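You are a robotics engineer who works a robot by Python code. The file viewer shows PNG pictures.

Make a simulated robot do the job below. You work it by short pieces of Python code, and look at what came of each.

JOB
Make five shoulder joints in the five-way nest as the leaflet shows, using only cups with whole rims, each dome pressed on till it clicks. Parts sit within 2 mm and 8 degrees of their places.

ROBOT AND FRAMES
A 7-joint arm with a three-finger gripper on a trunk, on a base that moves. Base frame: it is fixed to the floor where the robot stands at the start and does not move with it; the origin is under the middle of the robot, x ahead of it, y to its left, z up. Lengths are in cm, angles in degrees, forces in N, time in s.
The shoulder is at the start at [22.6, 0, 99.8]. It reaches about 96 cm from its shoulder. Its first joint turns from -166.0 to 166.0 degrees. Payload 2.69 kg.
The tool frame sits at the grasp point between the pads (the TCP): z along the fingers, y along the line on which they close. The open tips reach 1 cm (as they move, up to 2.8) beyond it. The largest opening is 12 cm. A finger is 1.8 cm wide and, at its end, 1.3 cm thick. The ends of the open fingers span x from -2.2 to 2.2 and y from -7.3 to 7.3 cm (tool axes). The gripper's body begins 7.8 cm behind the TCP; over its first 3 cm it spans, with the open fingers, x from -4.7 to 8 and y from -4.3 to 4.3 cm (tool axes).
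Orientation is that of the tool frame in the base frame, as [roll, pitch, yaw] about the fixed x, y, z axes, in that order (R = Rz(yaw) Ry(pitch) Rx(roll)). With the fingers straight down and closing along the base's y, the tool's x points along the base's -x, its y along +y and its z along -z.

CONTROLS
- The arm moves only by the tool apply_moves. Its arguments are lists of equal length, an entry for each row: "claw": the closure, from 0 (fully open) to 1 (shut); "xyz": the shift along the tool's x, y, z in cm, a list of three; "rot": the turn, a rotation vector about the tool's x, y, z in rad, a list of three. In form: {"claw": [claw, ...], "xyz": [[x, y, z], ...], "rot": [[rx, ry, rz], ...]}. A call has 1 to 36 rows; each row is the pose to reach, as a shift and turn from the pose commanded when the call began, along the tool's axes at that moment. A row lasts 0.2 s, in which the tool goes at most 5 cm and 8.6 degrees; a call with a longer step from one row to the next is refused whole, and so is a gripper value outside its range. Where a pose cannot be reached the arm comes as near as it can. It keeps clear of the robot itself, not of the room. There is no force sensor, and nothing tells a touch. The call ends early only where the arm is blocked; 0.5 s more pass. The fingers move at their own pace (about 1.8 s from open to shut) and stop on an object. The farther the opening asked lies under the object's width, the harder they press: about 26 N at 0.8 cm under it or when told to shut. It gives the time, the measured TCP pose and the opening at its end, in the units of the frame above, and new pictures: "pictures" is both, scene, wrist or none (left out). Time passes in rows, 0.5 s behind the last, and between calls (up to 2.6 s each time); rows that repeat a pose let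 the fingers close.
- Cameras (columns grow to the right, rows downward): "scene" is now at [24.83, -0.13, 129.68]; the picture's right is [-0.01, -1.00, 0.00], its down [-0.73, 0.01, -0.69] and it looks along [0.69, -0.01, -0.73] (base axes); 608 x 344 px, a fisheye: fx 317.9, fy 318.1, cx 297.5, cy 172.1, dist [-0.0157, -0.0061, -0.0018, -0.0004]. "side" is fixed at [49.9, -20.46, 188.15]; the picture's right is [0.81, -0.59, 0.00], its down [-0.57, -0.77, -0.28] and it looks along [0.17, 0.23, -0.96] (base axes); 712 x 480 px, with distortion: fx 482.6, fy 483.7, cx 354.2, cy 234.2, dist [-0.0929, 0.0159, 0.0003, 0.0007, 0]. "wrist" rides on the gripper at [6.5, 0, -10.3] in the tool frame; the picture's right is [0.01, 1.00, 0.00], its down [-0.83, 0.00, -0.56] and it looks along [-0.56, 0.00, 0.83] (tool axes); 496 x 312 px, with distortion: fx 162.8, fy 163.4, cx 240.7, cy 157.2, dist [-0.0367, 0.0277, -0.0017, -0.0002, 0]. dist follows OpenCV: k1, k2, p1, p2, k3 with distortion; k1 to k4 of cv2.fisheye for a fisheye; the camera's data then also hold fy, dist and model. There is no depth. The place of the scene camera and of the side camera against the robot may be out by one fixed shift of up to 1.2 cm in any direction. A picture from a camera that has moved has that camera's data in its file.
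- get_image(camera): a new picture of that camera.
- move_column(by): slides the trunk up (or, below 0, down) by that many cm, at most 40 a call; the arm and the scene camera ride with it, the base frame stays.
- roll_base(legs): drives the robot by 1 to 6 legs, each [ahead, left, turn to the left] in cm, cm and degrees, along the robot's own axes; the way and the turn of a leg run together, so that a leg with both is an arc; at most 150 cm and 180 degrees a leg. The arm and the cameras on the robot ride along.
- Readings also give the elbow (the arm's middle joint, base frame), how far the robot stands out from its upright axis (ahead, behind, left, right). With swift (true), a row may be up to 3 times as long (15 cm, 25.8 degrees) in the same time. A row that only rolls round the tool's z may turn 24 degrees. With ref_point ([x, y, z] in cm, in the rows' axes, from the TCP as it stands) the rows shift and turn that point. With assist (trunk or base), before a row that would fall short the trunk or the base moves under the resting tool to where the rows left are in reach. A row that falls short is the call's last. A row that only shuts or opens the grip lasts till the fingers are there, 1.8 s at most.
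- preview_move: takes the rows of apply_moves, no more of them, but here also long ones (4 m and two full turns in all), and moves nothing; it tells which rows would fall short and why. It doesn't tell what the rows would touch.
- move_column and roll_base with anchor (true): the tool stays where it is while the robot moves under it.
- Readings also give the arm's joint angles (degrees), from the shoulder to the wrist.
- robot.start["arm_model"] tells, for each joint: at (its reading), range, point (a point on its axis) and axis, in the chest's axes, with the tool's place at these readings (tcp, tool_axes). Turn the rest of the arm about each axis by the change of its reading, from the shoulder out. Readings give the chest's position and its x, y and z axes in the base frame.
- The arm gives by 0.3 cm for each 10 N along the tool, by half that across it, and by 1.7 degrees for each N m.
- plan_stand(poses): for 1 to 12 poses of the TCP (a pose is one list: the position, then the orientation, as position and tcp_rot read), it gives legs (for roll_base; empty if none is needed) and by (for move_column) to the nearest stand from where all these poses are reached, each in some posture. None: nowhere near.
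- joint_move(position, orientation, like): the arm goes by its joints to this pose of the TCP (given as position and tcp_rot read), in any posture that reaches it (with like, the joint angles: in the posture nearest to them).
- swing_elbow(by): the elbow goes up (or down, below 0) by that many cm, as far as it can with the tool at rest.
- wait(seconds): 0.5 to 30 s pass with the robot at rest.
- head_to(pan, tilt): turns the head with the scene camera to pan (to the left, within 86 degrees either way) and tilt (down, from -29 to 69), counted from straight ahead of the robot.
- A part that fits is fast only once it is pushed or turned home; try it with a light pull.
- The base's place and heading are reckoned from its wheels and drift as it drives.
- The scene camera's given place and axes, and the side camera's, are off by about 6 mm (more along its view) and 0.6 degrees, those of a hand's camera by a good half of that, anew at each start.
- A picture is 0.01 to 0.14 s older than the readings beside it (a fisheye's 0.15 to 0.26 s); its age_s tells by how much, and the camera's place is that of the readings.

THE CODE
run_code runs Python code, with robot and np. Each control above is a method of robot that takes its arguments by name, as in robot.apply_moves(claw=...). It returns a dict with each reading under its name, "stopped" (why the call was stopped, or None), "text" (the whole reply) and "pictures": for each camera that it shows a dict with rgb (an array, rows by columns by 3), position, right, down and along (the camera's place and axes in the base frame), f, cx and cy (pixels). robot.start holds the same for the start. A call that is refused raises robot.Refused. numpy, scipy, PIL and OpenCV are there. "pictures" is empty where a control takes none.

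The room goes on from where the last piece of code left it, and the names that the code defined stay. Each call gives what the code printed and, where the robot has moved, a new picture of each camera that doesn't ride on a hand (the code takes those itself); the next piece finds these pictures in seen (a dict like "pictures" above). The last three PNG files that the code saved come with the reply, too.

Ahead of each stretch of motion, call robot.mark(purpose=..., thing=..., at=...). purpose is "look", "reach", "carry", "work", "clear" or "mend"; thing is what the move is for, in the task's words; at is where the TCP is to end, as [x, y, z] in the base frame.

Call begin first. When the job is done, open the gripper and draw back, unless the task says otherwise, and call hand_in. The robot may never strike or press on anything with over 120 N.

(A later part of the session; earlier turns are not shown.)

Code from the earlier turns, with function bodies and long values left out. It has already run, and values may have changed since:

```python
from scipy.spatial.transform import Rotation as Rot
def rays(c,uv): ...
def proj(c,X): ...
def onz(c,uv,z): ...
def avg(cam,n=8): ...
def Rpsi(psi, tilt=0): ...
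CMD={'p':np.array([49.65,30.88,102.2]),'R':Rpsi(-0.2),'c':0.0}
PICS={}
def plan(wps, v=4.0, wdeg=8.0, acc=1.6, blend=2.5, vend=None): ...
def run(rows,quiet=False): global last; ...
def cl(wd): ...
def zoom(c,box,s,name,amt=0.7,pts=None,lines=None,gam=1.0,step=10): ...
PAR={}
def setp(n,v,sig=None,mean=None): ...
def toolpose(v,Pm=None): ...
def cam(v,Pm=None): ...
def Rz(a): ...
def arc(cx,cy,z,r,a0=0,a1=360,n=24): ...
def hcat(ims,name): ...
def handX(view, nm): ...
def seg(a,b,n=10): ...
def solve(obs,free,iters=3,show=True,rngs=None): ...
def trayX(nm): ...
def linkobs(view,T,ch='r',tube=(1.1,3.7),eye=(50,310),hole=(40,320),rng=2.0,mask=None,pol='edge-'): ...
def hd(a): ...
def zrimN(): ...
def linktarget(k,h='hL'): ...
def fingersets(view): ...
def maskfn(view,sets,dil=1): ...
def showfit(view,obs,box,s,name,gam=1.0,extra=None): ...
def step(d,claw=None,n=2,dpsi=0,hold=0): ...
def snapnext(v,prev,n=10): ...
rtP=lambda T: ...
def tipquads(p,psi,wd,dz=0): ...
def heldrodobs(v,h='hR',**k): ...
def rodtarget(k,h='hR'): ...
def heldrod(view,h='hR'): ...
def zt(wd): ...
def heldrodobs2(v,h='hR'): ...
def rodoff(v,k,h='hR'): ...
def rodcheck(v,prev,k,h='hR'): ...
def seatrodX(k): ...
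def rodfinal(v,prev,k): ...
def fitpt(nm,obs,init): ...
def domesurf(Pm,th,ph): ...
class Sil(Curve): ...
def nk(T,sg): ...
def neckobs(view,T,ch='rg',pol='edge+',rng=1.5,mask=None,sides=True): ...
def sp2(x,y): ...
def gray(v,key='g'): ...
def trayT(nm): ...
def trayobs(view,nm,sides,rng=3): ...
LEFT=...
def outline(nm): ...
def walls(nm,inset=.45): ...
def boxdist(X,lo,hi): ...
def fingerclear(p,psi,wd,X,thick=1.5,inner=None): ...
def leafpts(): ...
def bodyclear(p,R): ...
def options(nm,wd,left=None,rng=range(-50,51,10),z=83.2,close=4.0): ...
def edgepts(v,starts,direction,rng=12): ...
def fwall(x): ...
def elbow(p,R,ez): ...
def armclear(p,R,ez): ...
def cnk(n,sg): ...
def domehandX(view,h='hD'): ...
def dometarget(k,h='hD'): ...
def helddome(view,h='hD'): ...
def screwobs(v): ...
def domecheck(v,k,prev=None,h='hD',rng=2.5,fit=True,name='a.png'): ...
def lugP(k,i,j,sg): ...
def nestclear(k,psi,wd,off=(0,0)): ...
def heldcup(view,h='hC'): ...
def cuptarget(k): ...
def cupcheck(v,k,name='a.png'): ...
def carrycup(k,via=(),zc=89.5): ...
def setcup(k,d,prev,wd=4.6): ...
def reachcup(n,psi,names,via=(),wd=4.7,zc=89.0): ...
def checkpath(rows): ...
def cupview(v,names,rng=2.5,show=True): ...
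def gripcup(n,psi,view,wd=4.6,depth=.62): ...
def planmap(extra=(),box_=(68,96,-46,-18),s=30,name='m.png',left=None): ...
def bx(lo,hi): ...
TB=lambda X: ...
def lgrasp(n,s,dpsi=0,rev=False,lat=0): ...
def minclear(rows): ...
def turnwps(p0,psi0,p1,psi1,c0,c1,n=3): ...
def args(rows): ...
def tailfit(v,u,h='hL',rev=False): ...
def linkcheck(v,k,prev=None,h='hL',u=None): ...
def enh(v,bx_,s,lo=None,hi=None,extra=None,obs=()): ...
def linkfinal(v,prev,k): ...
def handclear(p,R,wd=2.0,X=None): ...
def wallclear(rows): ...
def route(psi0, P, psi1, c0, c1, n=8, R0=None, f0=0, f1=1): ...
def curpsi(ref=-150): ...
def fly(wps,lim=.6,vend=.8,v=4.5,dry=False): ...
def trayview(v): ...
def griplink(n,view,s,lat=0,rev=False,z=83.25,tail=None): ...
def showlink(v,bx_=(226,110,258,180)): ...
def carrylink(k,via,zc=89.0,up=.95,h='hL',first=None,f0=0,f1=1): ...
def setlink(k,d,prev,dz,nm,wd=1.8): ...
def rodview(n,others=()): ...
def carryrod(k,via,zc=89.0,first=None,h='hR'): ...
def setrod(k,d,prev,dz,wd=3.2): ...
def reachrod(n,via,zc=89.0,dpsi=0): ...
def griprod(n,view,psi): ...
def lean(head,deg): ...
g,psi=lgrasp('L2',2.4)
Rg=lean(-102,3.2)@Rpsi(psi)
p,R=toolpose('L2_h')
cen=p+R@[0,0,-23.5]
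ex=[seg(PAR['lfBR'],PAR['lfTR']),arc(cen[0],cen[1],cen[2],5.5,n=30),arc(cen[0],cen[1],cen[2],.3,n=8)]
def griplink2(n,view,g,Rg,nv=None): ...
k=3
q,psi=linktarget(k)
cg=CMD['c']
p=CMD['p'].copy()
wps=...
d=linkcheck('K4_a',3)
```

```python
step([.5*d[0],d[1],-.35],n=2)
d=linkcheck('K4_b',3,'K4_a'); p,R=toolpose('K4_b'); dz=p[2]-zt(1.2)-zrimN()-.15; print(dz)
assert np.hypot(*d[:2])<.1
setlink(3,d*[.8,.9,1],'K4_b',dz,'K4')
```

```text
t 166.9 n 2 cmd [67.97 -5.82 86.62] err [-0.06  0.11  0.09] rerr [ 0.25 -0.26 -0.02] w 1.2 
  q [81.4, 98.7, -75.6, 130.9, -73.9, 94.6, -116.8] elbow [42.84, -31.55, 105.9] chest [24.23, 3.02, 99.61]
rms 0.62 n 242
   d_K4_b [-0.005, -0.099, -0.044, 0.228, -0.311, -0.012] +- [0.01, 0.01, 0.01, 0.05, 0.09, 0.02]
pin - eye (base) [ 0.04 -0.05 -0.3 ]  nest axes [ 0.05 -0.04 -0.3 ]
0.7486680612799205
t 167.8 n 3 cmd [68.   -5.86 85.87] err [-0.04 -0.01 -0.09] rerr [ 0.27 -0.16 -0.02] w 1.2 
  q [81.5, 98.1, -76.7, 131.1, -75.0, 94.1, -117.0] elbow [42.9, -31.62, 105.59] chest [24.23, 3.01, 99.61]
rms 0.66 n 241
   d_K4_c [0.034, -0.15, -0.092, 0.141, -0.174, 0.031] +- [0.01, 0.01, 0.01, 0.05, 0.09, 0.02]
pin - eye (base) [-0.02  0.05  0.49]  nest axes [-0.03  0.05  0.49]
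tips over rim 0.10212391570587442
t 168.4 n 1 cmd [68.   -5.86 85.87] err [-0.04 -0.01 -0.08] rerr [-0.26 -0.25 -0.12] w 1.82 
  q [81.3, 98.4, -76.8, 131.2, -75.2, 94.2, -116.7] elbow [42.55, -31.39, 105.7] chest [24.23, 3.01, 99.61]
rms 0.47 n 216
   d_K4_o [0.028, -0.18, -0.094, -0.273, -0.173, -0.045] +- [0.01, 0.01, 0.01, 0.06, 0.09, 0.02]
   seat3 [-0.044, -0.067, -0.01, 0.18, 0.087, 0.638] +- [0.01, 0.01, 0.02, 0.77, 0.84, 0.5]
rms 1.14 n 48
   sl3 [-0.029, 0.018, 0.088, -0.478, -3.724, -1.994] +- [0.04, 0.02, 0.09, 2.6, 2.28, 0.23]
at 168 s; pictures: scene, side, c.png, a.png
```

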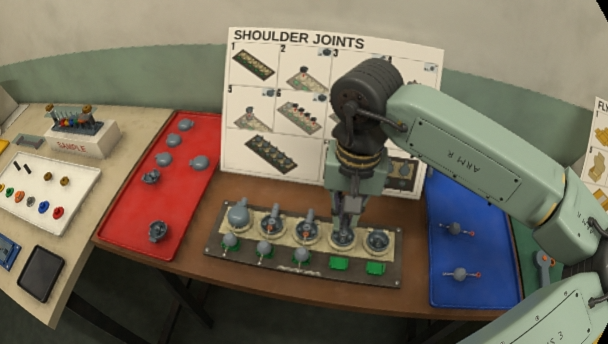

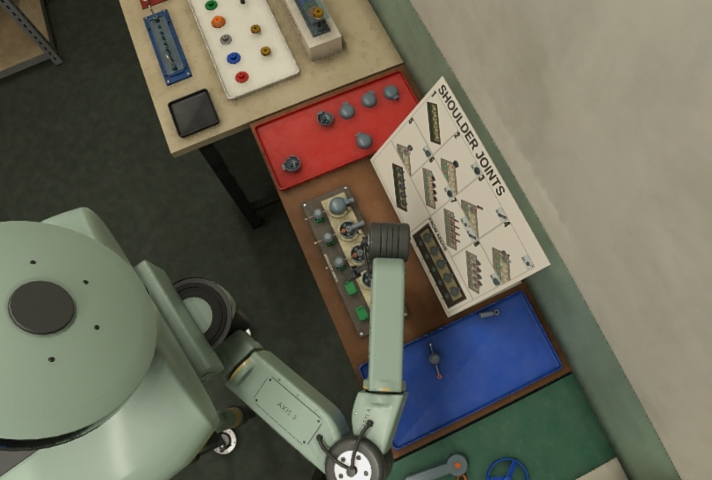

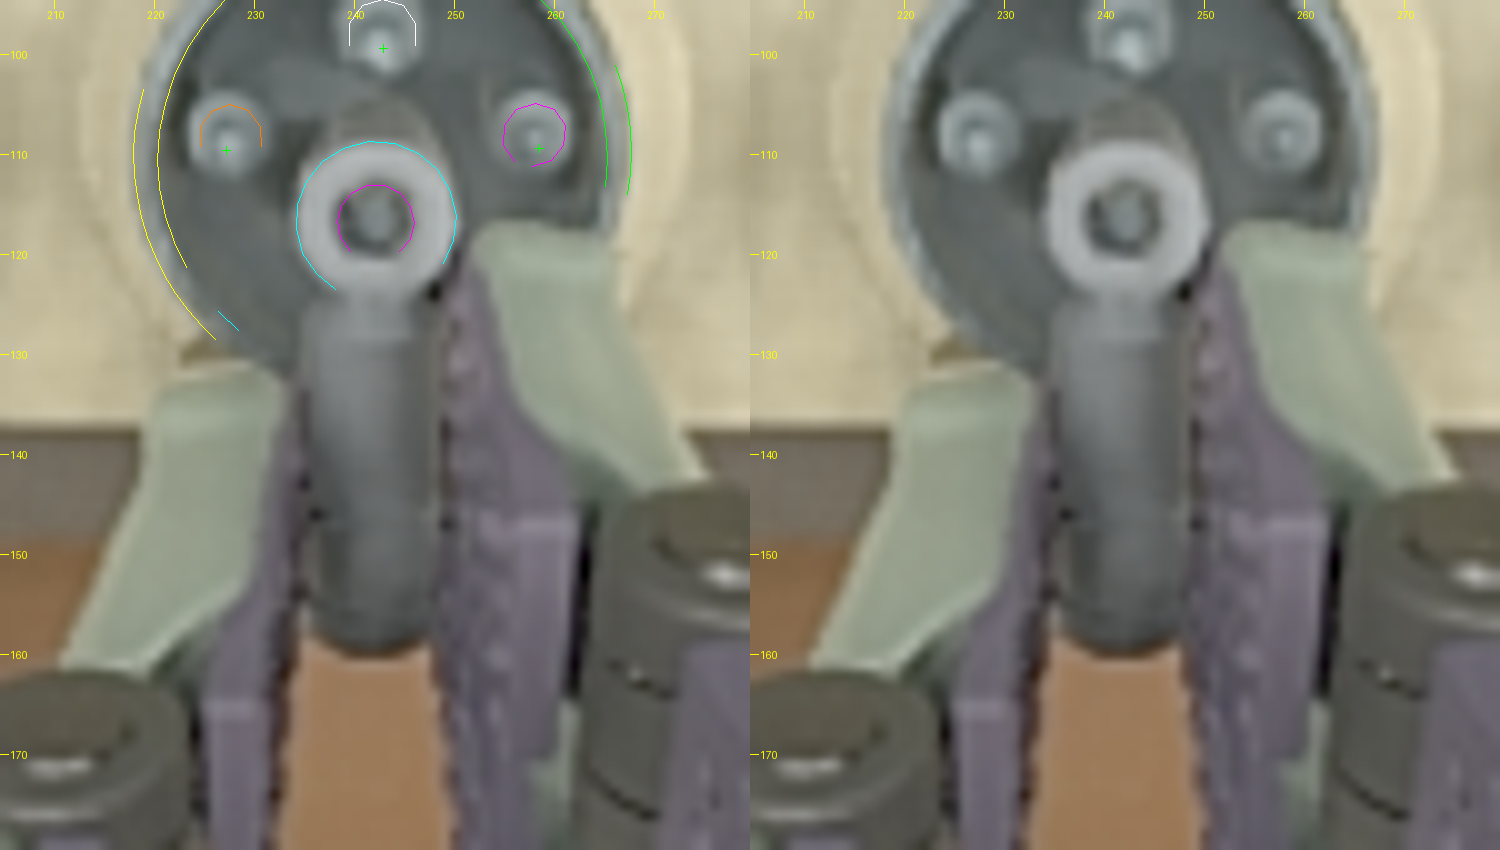

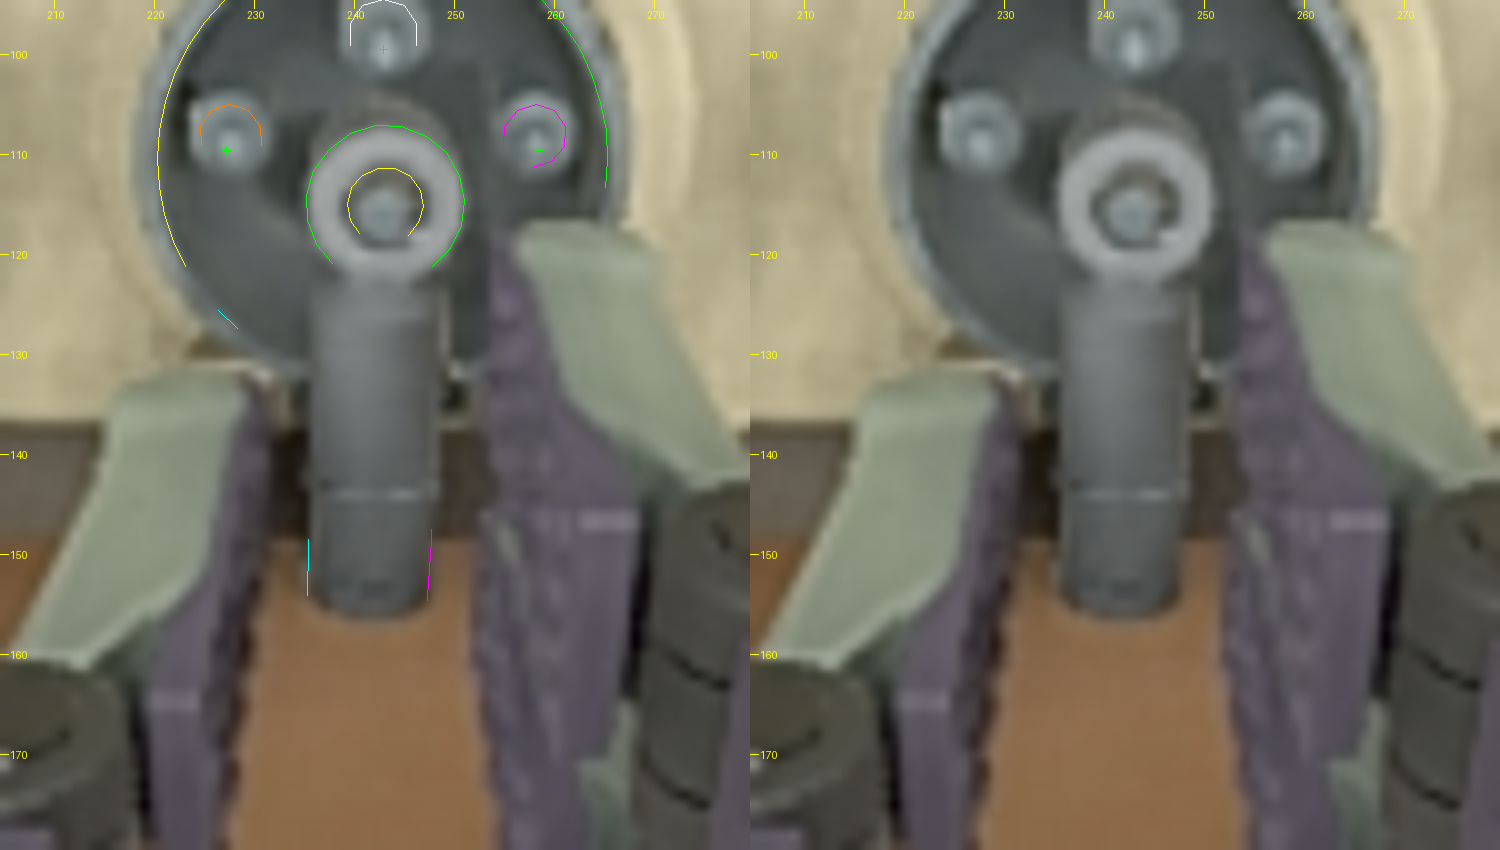

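```python
hcat([zoom(PICS['K4_a'],(245,108,305,170),12,None,gam=.8),zoom(PICS['L4_d'],(190,120,250,182),12,None,gam=.6)],'a.png')
hcat([zoom(PICS['C5'],(425,110,470,165),14,None,gam=.7),zoom(PICS['L2_h'],(160,115,225,165),13,None,gam=.7)],'b.png')
```

```text
at 168 s; pictures: a.png, b.png
```

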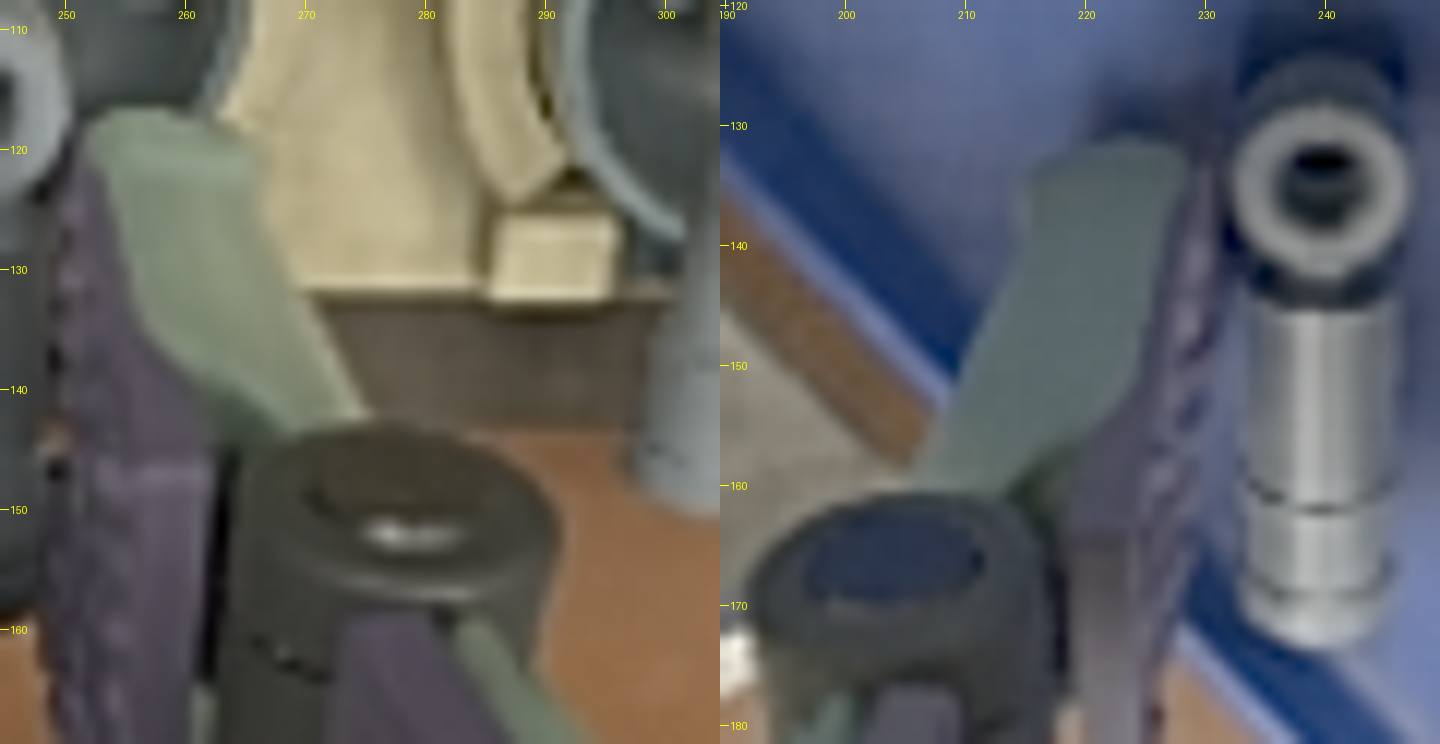

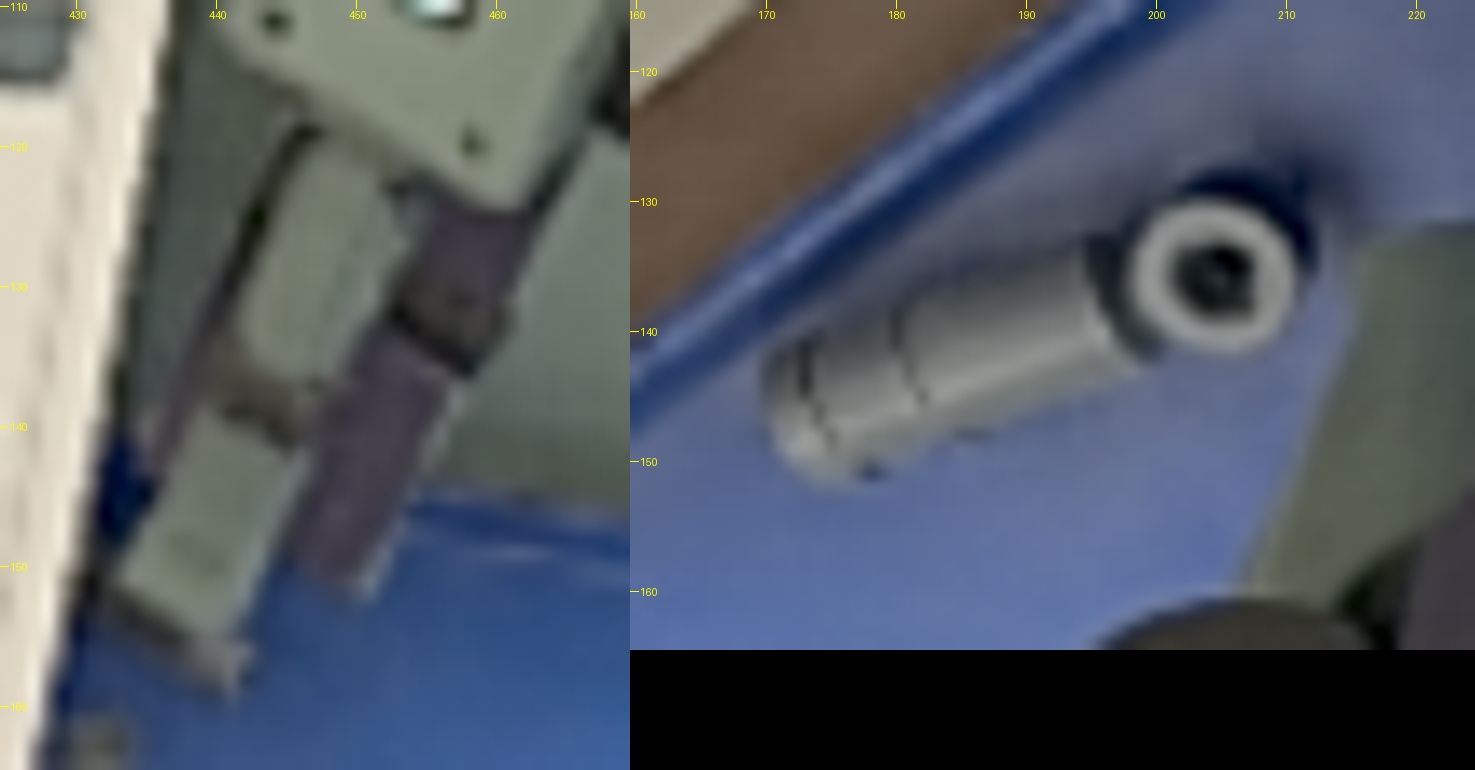

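```python
def fprof(v,pts,x):
    c=cam(v); p,R=toolpose(v); o=(c['position']-p)@R; r=rays(c,np.array(pts,float))@R; P=o+r*((x-o[0])/r[:,0])[:,None]; h=PICS[v]['width']/2
    return np.round(np.c_[np.abs(P[:,1])-h,zt(2*h)-P[:,2]],2).tolist()
print('near',fprof('K4_a',[(249.8,117.5),(252.2,117.3),(255,116.4),(259,116.8),(262,118),(265.3,119.5),(265.9,122),(266.7,126),(269.5,131),(272,136),(275,141.5),(291.5,152)],2.2))
print('thumb',fprof('L4_d',[(230.5,131.5),(227.5,131.6),(223,131),(219,131.8),(215,134.5),(214.8,138),(213.8,142),(209,151),(205,159)],.9))
print('thumb',fprof('L2_h',[(230.5,132),(226,131.5),(220,132),(216.5,132.8),(215.5,135),(213.8,141),(210.5,150),(206.5,159)],.9))
c=cam('L2_h'); print(np.round(TB(onz(c,np.array([[160,141.6],[175,130.4],[190,119.4]]),81.1))[:,:2],2),np.round(TB(onz(c,np.array([[160,144.2],[175,133],[190,121.8]]),81.1))[:,:2],2),np.round(TB(onz(c,np.array([[160,147],[175,135.8],[190,124.8]]),80.3))[:,:2],2))
```

```text
near [[0.01, 0.12], [0.2, 0.07], [0.45, -0.15], [0.77, -0.07], [0.98, 0.21], [1.21, 0.54], [1.18, 1.07], [1.14, 1.85], [1.21, 2.71], [1.25, 3.46], [1.31, 4.2], [1.99, 5.39]]
thumb [[0.01, 0.03], [0.27, 0.05], [0.66, -0.06], [0.99, 0.1], [1.26, 0.64], [1.19, 1.27], [1.18, 1.94], [1.34, 3.25], [1.44, 4.24]]
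thumb [[0.06, 0.12], [0.45, 0.03], [0.95, 0.14], [1.23, 0.3], [1.26, 0.73], [1.25, 1.78], [1.3, 3.11], [1.39, 4.23]]
[[ 8.53  9.54]
 [10.7   9.54]
 [12.69  9.53]] [[ 8.3   9.34]
 [10.5   9.35]
 [12.53  9.36]] [[ 7.42  9.04]
 [ 9.78  9.05]
 [11.93  9.06]]
at 168 s; pictures: none, as the robot has not moved
```

```python
WB2=np.vstack([walls('trayB',i) for i in(.35,.2,0)])
psiS=-237.4; wS=10.0; nS=hd(psiS+90); tS=hd(psiS); e1=np.r_[PAR['L1'][:2],0]; wdir=hd(167.6)
def tcp_for(edge_s,gap,eye=None,psi=None,w=wS):
    # thumb pad at gap from the eye's side, its tail-side edge at edge_s along the pad from the eye's centre
    psi=psiS if psi is None else psi; eye=e1 if eye is None else eye
    return eye+hd(psi+90)*(w/2-.626-gap)+hd(psi)*(edge_s-.9)
gc=tcp_for(.36,0); gc[2]=80.52+zt(wS); g0=gc-wdir*.45; RS=Rpsi(psiS)
for nm,p in(('start',g0),('contact',gc),('swept',gc+hd(228.6)*1.55),('slid',gc+hd(228.6)*1.55+tS*1.8-nS*.12)):
    print(nm,p,'wall %.2f link %.2f'%(fingerclear(p,psiS,wS,WB2,1.3),fingerclear(p,psiS,wS,outline('L1'),1.3)),handclear(p,RS,wS))
planmap(extra=tipquads(g0,psiS,wS)+tipquads(gc+hd(228.6)*1.55+tS*1.8-nS*.12,psiS,wS),box_=(68,92,-42,-18))
p0=CMD['p'].copy(); hv=np.r_[g0[:2]+[-.1,.15],84.3]
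W1=route(curpsi(-100),[[p0[0],p0[1],88.6],[68,-20,89],[72.5,-30,89],[hv[0]-1.2,hv[1]-1.2,87.2]],psiS+6,CMD['c'],CMD['c'])
W1=[(p,R,CMD['c'] if p[1]>-19.9 else CMD['c']+(cl(wS)-CMD['c'])*min(1,i/len(W1)*2.4-1.1)) for i,(p,R,c) in enumerate(W1)]+[(hv,RS,cl(wS))]
print([round(12*(1-c),1) for p,R,c in W1]); rows=fly(W1,dry=True)
```

```text
start [ 80.99 -31.17  82.27] wall 0.18 link 0.31 {'body': 1.4, 'back': 2.2, 'cam': 5.9, 'fing': 5.2, 'wrist': 3.2, 'drum': 3.6}
contact [ 80.55 -31.08  82.27] wall 0.17 link -0.00 {'body': 1.4, 'back': 2.2, 'cam': 5.9, 'fing': 4.9, 'wrist': 3.2, 'drum': 3.8}
swept [ 79.53 -32.24  82.27] wall 1.51 link -0.55 {'body': 2.8, 'back': 3.6, 'cam': 7.2, 'fing': 5.3, 'wrist': 4.7, 'drum': 5.3}
slid [ 78.66 -30.66  82.27] wall 0.16 link -0.58 {'body': 1.4, 'back': 2.7, 'cam': 5.8, 'fing': 3.6, 'wrist': 3.6, 'drum': 5.0}
[1.8, 1.8, 1.8, 0.2, 2.6, 5.1, 7.5, 10.0, 10.0]
{'body': 1.3, 'back': 2.2, 'cam': 4.0, 'fing': 1.4, 'wrist': 3.3, 'drum': 4.2, 'arm': 5.4, 'bw': 6.0}
32 every row is in reach
at 168 s; pictures: scene, side, m.png
```

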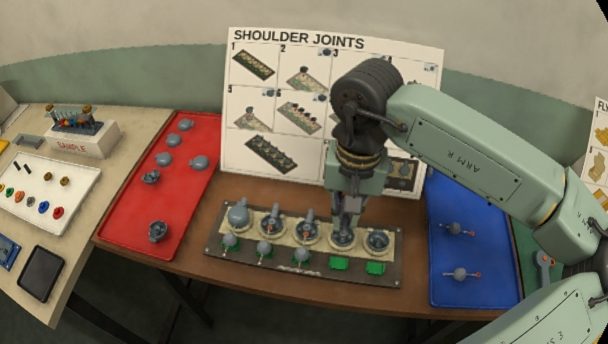

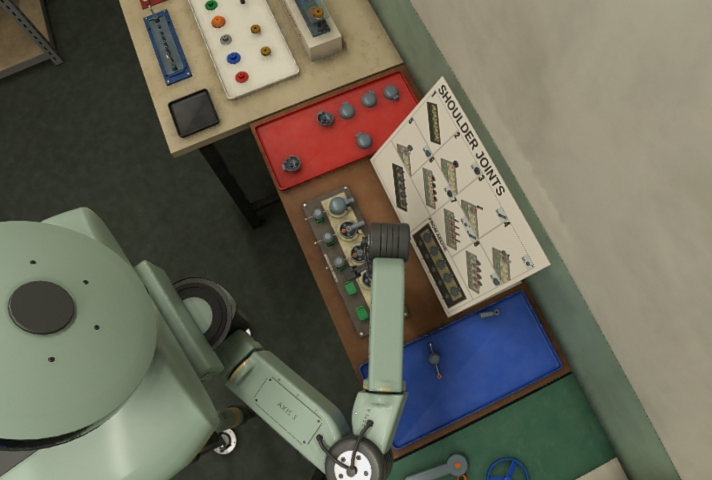

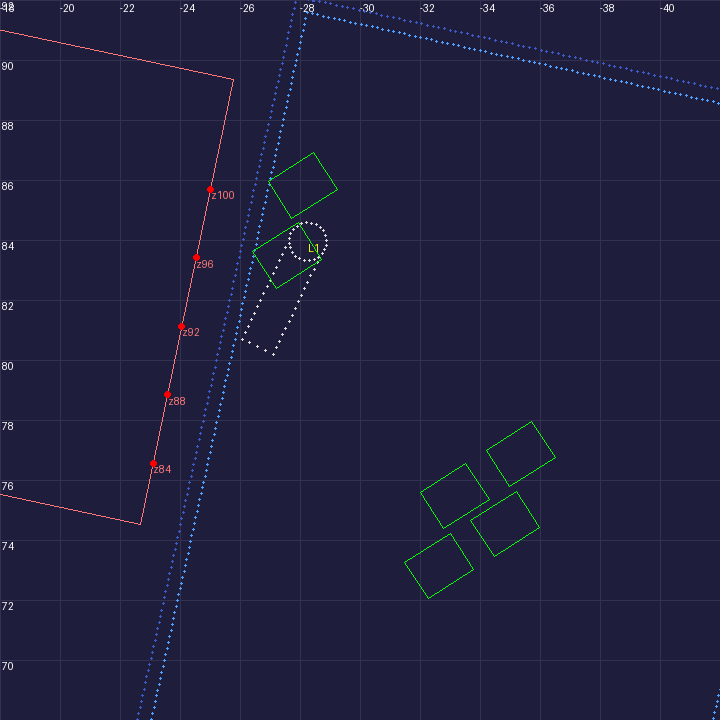

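```python
W1=route(curpsi(-100),[[p0[0],p0[1],88.6],[67.5,-20,89],[72.5,-31.5,89],[hv[0]-.8,hv[1]-1.8,87.0]],psiS+6,CMD['c'],CMD['c'])
n_=len(W1); W1=[(p,R,CMD['c']+(cl(wS)-CMD['c'])*np.clip((i-3)/(n_-4),0,1)) for i,(p,R,c) in enumerate(W1)]+[(hv,RS,cl(wS))]
print([round(12*(1-c),1) for p,R,c in W1])
robot.mark(purpose='reach',thing='link lying by the tray wall',at=[float(x) for x in g0]); fly(W1,lim=1.2)
v='L1_h'; trayview(v); print(PAR['d_'+v])
O=linkobs(v,trayX('L1'),rng=3.5); solve(O,['d_'+v]); O=linkobs(v,trayX('L1'),rng=2); solve(O,['d_'+v])
p,R=toolpose(v); wd=PICS[v]['width']
ex=[trayT('trayB')(PAR,seg([5,y,z],[19,y,z],20)) for y,z in((9.6,81.1),(9.33,81.1),(9.1,80.3))]+tipquads(p,psiS,wd)[:1]+[Q-[0,0,p[2]-g0[2]] for Q in tipquads(p,psiS,wd)[:1]]
showfit(v,O,(130,90,250,200),10,'a.png',gam=.6,extra=ex); zoom(PICS[v],(0,0,496,312),3,'b.png',gam=.8); print(p,g0,handclear(p,R,wd))
```

```text
[np.float64(1.8), np.float64(1.8), np.float64(1.8), np.float64(1.8), np.float64(3.8), np.float64(5.9), np.float64(8.0), np.float64(10.0), 10.0]
{'body': 1.3, 'back': 2.2, 'cam': 4.5, 'fing': 2.2, 'wrist': 3.3, 'drum': 4.2, 'arm': 5.4, 'bw': 5.9}
32 every row is in reach
t 175.3 n 32 cmd [ 80.89 -31.02  84.3 ] err [ 0.02  0.18 -0.12] rerr [ 0.25 -0.2   0.1 ] w 9.92 
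  q [77.6, 107.0, -97.6, 83.5, -71.8, 84.6, 61.0] elbow [44.67, -29.96, 110.33] chest [24.14, 2.96, 99.86]
[ 0.12 -0.21 -0.31  0.1  -0.    0.05]
rms 0.91 n 42
   d_L1_h [0.277, -0.322, -0.345, -0.002, -0.087, 0.203] +- [0.02, 0.05, 0.07, 0.24, 0.24, 0.2]
rms 0.88 n 50
   d_L1_h [0.28, -0.352, -0.31, -0.026, -0.14, 0.304] +- [0.02, 0.05, 0.07, 0.24, 0.24, 0.2]
[ 81.17 -31.37  83.99] [ 80.99 -31.17  82.27] {'body': 1.6, 'back': 2.4, 'cam': 6.0, 'fing': 4.8, 'wrist': 3.5, 'drum': 4.2}
at 175 s; pictures: scene, side, a.png, b.png
```

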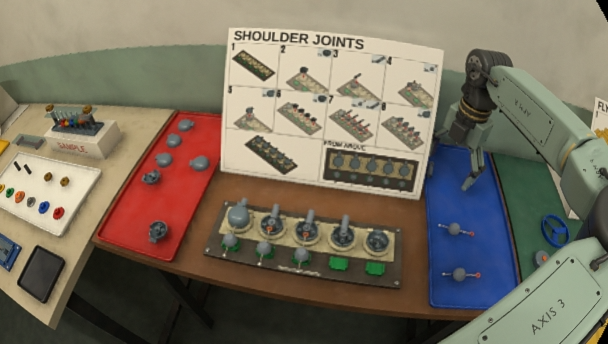

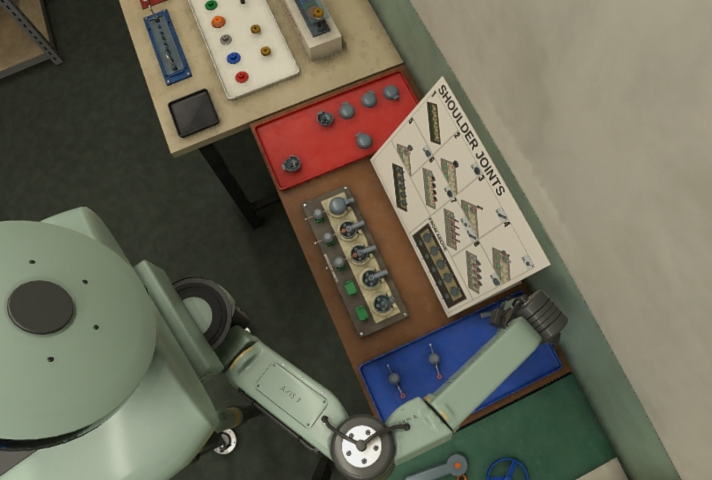

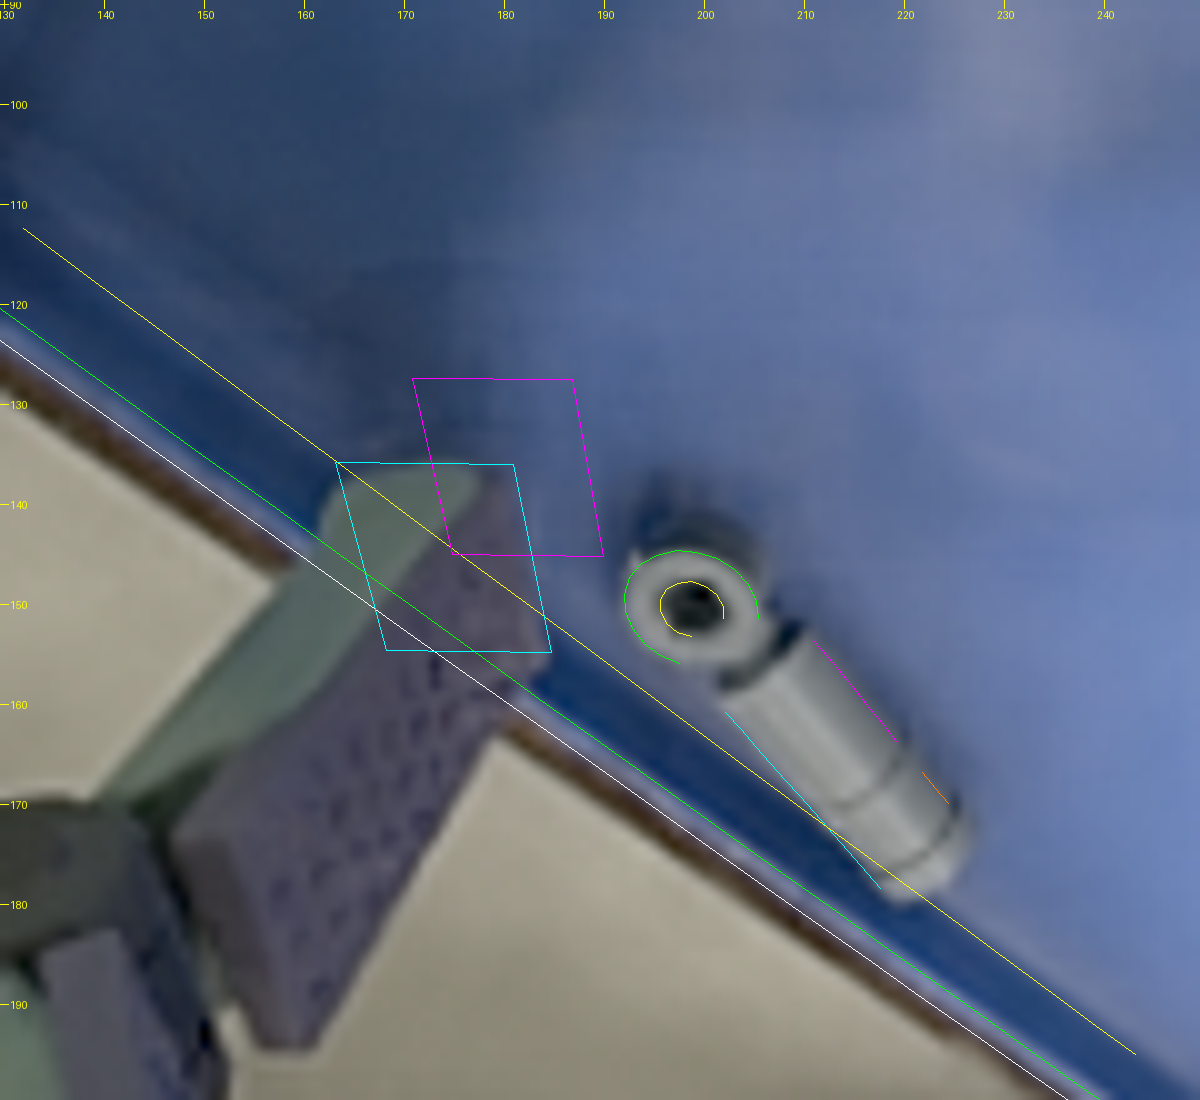

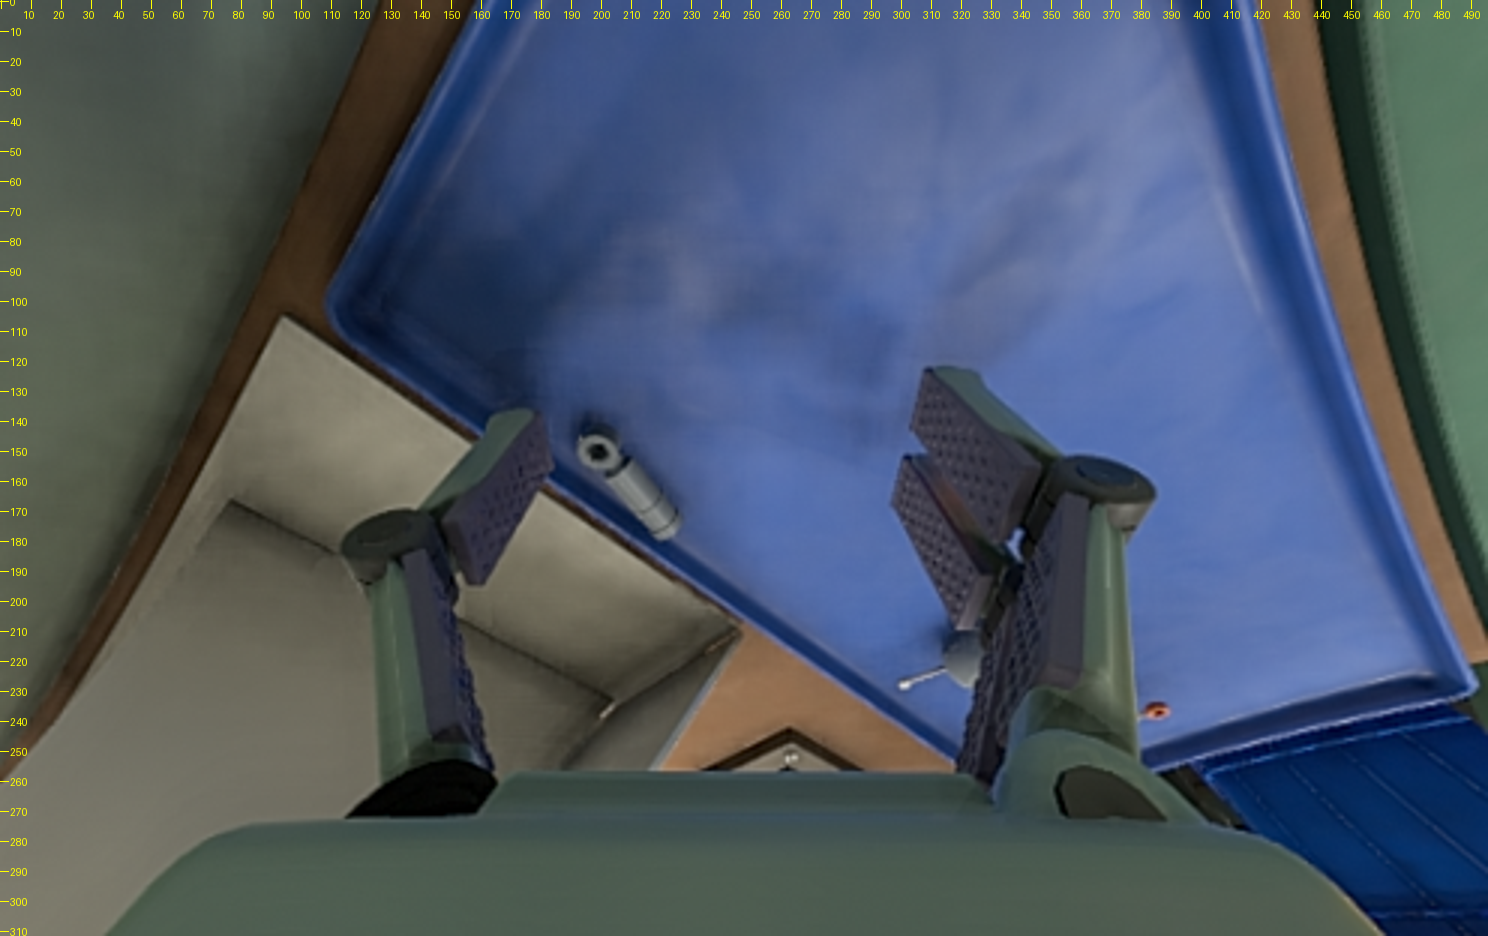

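```python
OT=trayobs(v,'trayB','LRF',rng=2.5); solve(O+OT,['d_'+v])
showfit(v,O+OT,(0,0,496,312),3,'b.png',gam=.8)
d=PAR['d_'+v].copy(); print(d, g0-d[:3], CMD['p'])
```

```text
rms 0.78 n 87
   d_L1_h [0.259, -0.344, -0.288, -0.013, 0.079, -0.061] +- [0.01, 0.02, 0.01, 0.17, 0.11, 0.1]
[ 0.26 -0.34 -0.29 -0.01  0.08 -0.06] [ 80.73 -30.83  82.56] [ 80.89 -31.02  84.3 ]
at 175 s; pictures: b.png
```

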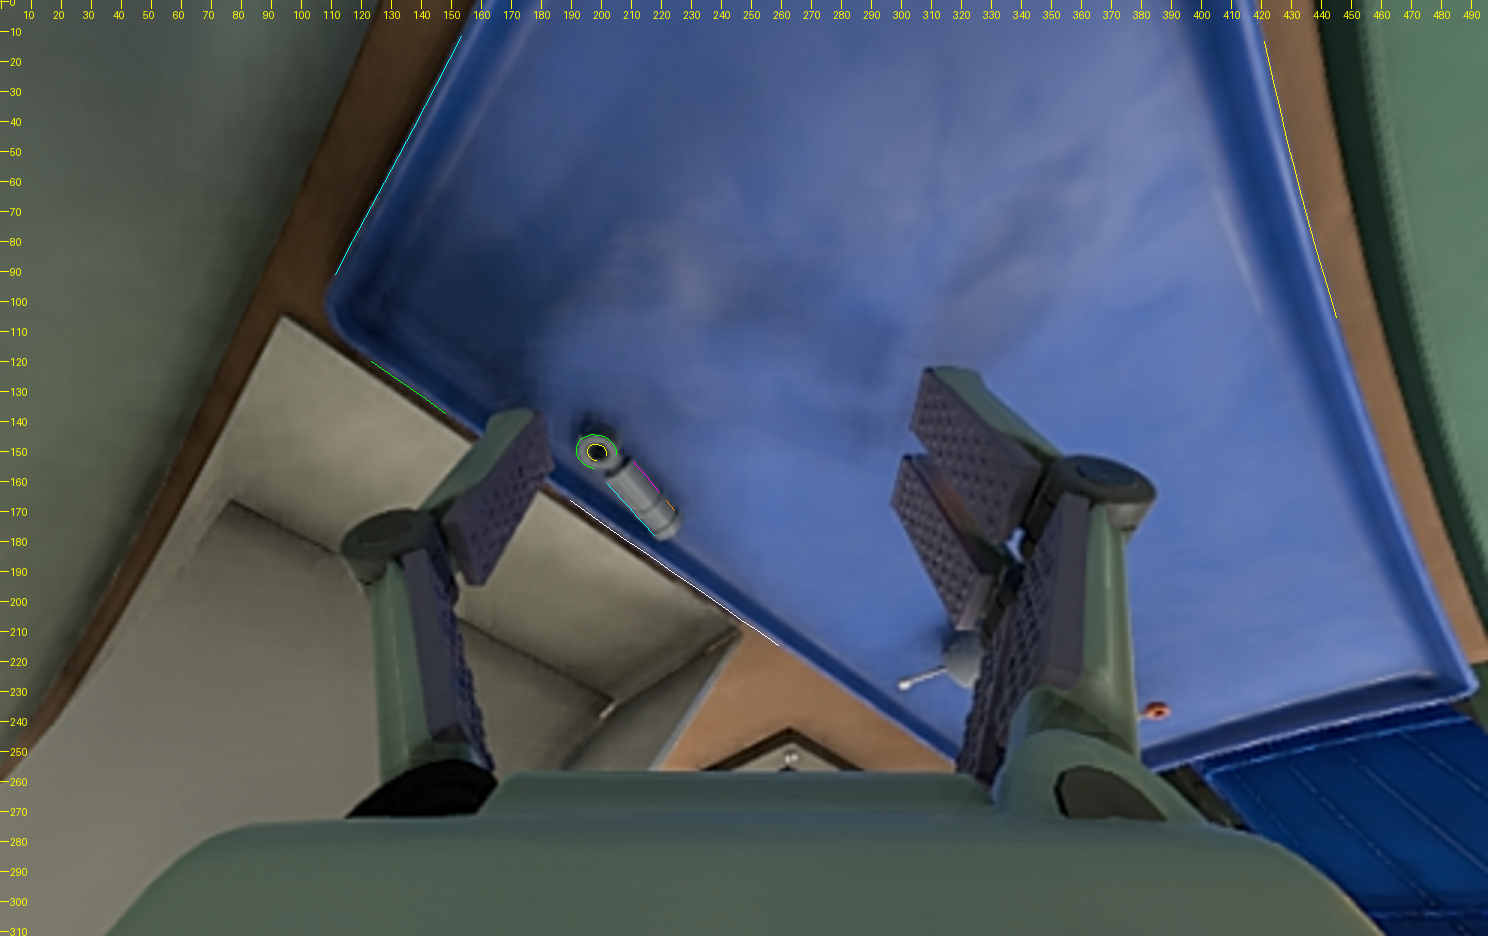

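```python
dd=np.array([.22,-.29,-.23]); pg=g0-dd+hd(257.6)*.02; pg[2]=80.5+zt(9.92)-dd[2]; c=CMD['c']
run(plan([(pg+[0,0,.9],RS,c),(pg,RS,c)],v=1.0,acc=0.45,blend=.3))
def L1view(v,prev,free=False,rng=2):
    snapnext(v,prev,14); setp('d_'+v,PAR['d_'+v],[.12]*3+[.15]*3); OT=trayobs(v,'trayB','LRF',rng=2.5); m=maskfn(v,fingersets(v),0)
    if free:
        solve(OT,['d_'+v]); setp('L1',PAR['L1'],[.5,.5,15]); O=linkobs(v,trayX('L1'),rng=rng,mask=m); solve(O,['L1'],iters=4); O=linkobs(v,trayX('L1'),rng=1.5,mask=m); solve(O,['L1'])
    else:
        O=linkobs(v,trayX('L1'),rng=rng,mask=m); solve(O+OT,['d_'+v])
    p,R=toolpose(v); wd=PICS[v]['width']; ps=curpsi(-230)
    ex=[trayT('trayB')(PAR,seg([5,y,z],[19,y,z],20)) for y,z in((9.33,81.1),(9.1,80.3))]+tipquads(p,ps,wd)[:1]
    uv=proj(cam(v),trayX('L1')(PAR,[1,0,.5]))[0]; x0=int(uv[0]-50); y0=int(uv[1]-40)
    hcat([showfit(v,O,(x0,y0,x0+90,y0+80),9,None,gam=.6,extra=ex),zoom(PICS[v],(x0,y0,x0+90,y0+80),9,None,gam=.6)],'a.png')
    Y=(np.r_[PAR['L1'][:2],0]-p)@Rpsi(ps); print('TCP',p,'tips z %.2f'%(p[2]-zt(wd)),'eye in tool',Y[:2],'pad y',-wd/2,'rel heading %.1f'%((PAR['L1'][2]-ps+180)%360-180),'wall %.2f'%fingerclear(p,ps,wd,WB2,1.3),handclear(p,R,wd))
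L1view('L1_d','L1_h')
```

```text
t 176.5 n 4 cmd [ 80.77 -30.9   82.51] err [ 0.13  0.03 -0.02] rerr [ 0.25 -0.2   0.1 ] w 9.92 
  q [77.7, 106.0, -98.6, 84.4, -72.9, 83.2, 61.5] elbow [44.82, -30.28, 109.11] chest [24.14, 2.95, 99.86]
rms 1.09 n 87
   d_L1_d [0.301, -0.381, -0.168, -0.149, 0.122, -0.035] +- [0.01, 0.01, 0.01, 0.12, 0.08, 0.09]
TCP [ 81.07 -31.28  82.34] tips z 80.56 eye in tool [-0.99 -4.05] pad y -4.96 rel heading 31.9 wall 0.28 {'body': 1.5, 'back': 2.3, 'cam': 5.9, 'fing': 5.3, 'wrist': 3.3, 'drum': 3.5}
at 177 s; pictures: scene, side, a.png
```

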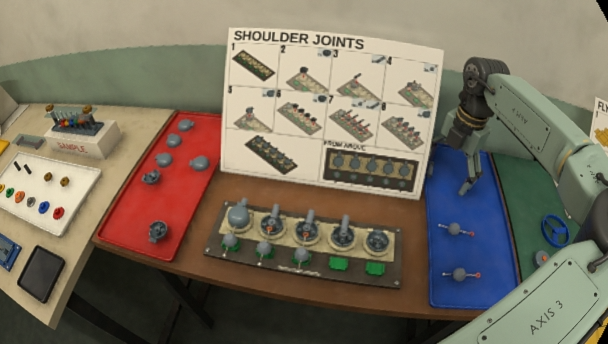

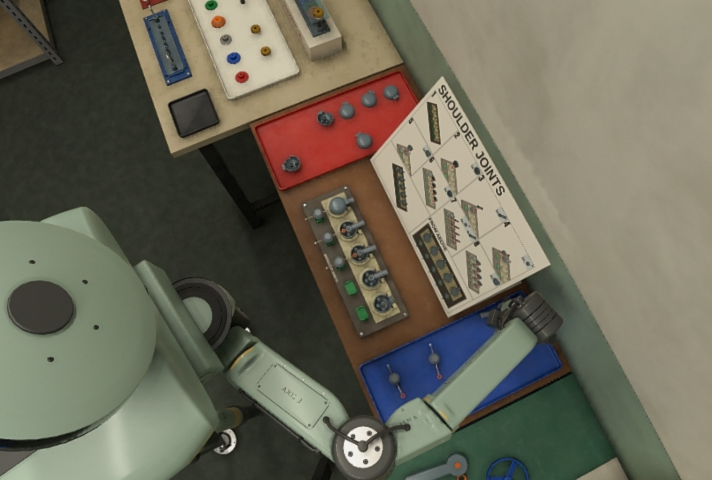

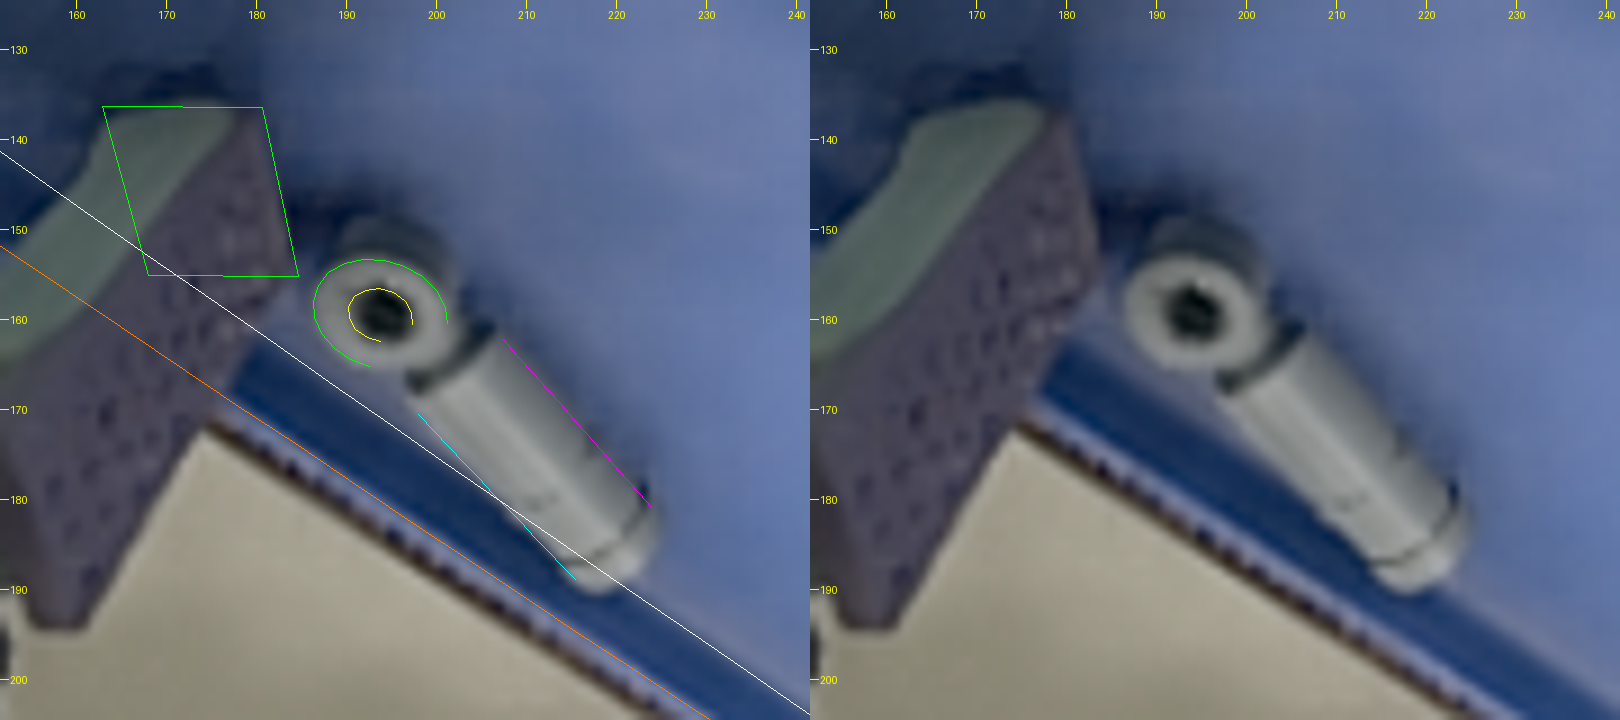

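```python
p=CMD['p'].copy(); a=p+tS*.43+nS*.27+[0,0,-.05]; b=a+hd(228.6)*1.58
robot.mark(purpose='work',thing='swing the link away from the tray wall',at=[float(x) for x in b])
run([(p+(a-p)*f,RS,CMD['c']) for f in(.45,1)]+[(a+(b-a)*f,RS,CMD['c']) for f in(.2,.45,.7,.9,1)])
PAR['L1'][:2]+=(hd(228.6)*1.58)[:2]; PAR['L1'][2]=123
L1view('L1_p','L1_d',free=True,rng=4)
```

```text
t 178.3 n 7 cmd [ 79.26 -31.87  82.46] err [-0.04 -0.03 -0.07] rerr [ 0.25 -0.2   0.2 ] w 9.92 
  q [80.3, 106.1, -98.4, 86.1, -72.9, 82.9, 60.6] elbow [43.56, -30.73, 109.2] chest [24.13, 2.95, 99.86]
rms 0.22 n 37
   d_L1_p [0.246, -0.361, -0.14, -0.002, 0.083, -0.112] +- [0.02, 0.02, 0.01, 0.14, 0.1, 0.08]
rms 1.35 n 49
   L1 [82.746, -29.151, 129.858] +- [0.01, 0.01, 0.25]
rms 0.95 n 47
   L1 [82.746, -29.151, 129.958] +- [0.01, 0.01, 0.26]
TCP [ 79.51 -32.23  82.32] tips z 80.54 eye in tool [-0.85 -4.39] pad y -4.96 rel heading 7.4 wall 1.54 {'body': 2.8, 'back': 3.6, 'cam': 7.2, 'fing': 5.3, 'wrist': 4.7, 'drum': 5.3}
at 178 s; pictures: scene, side, a.png
```

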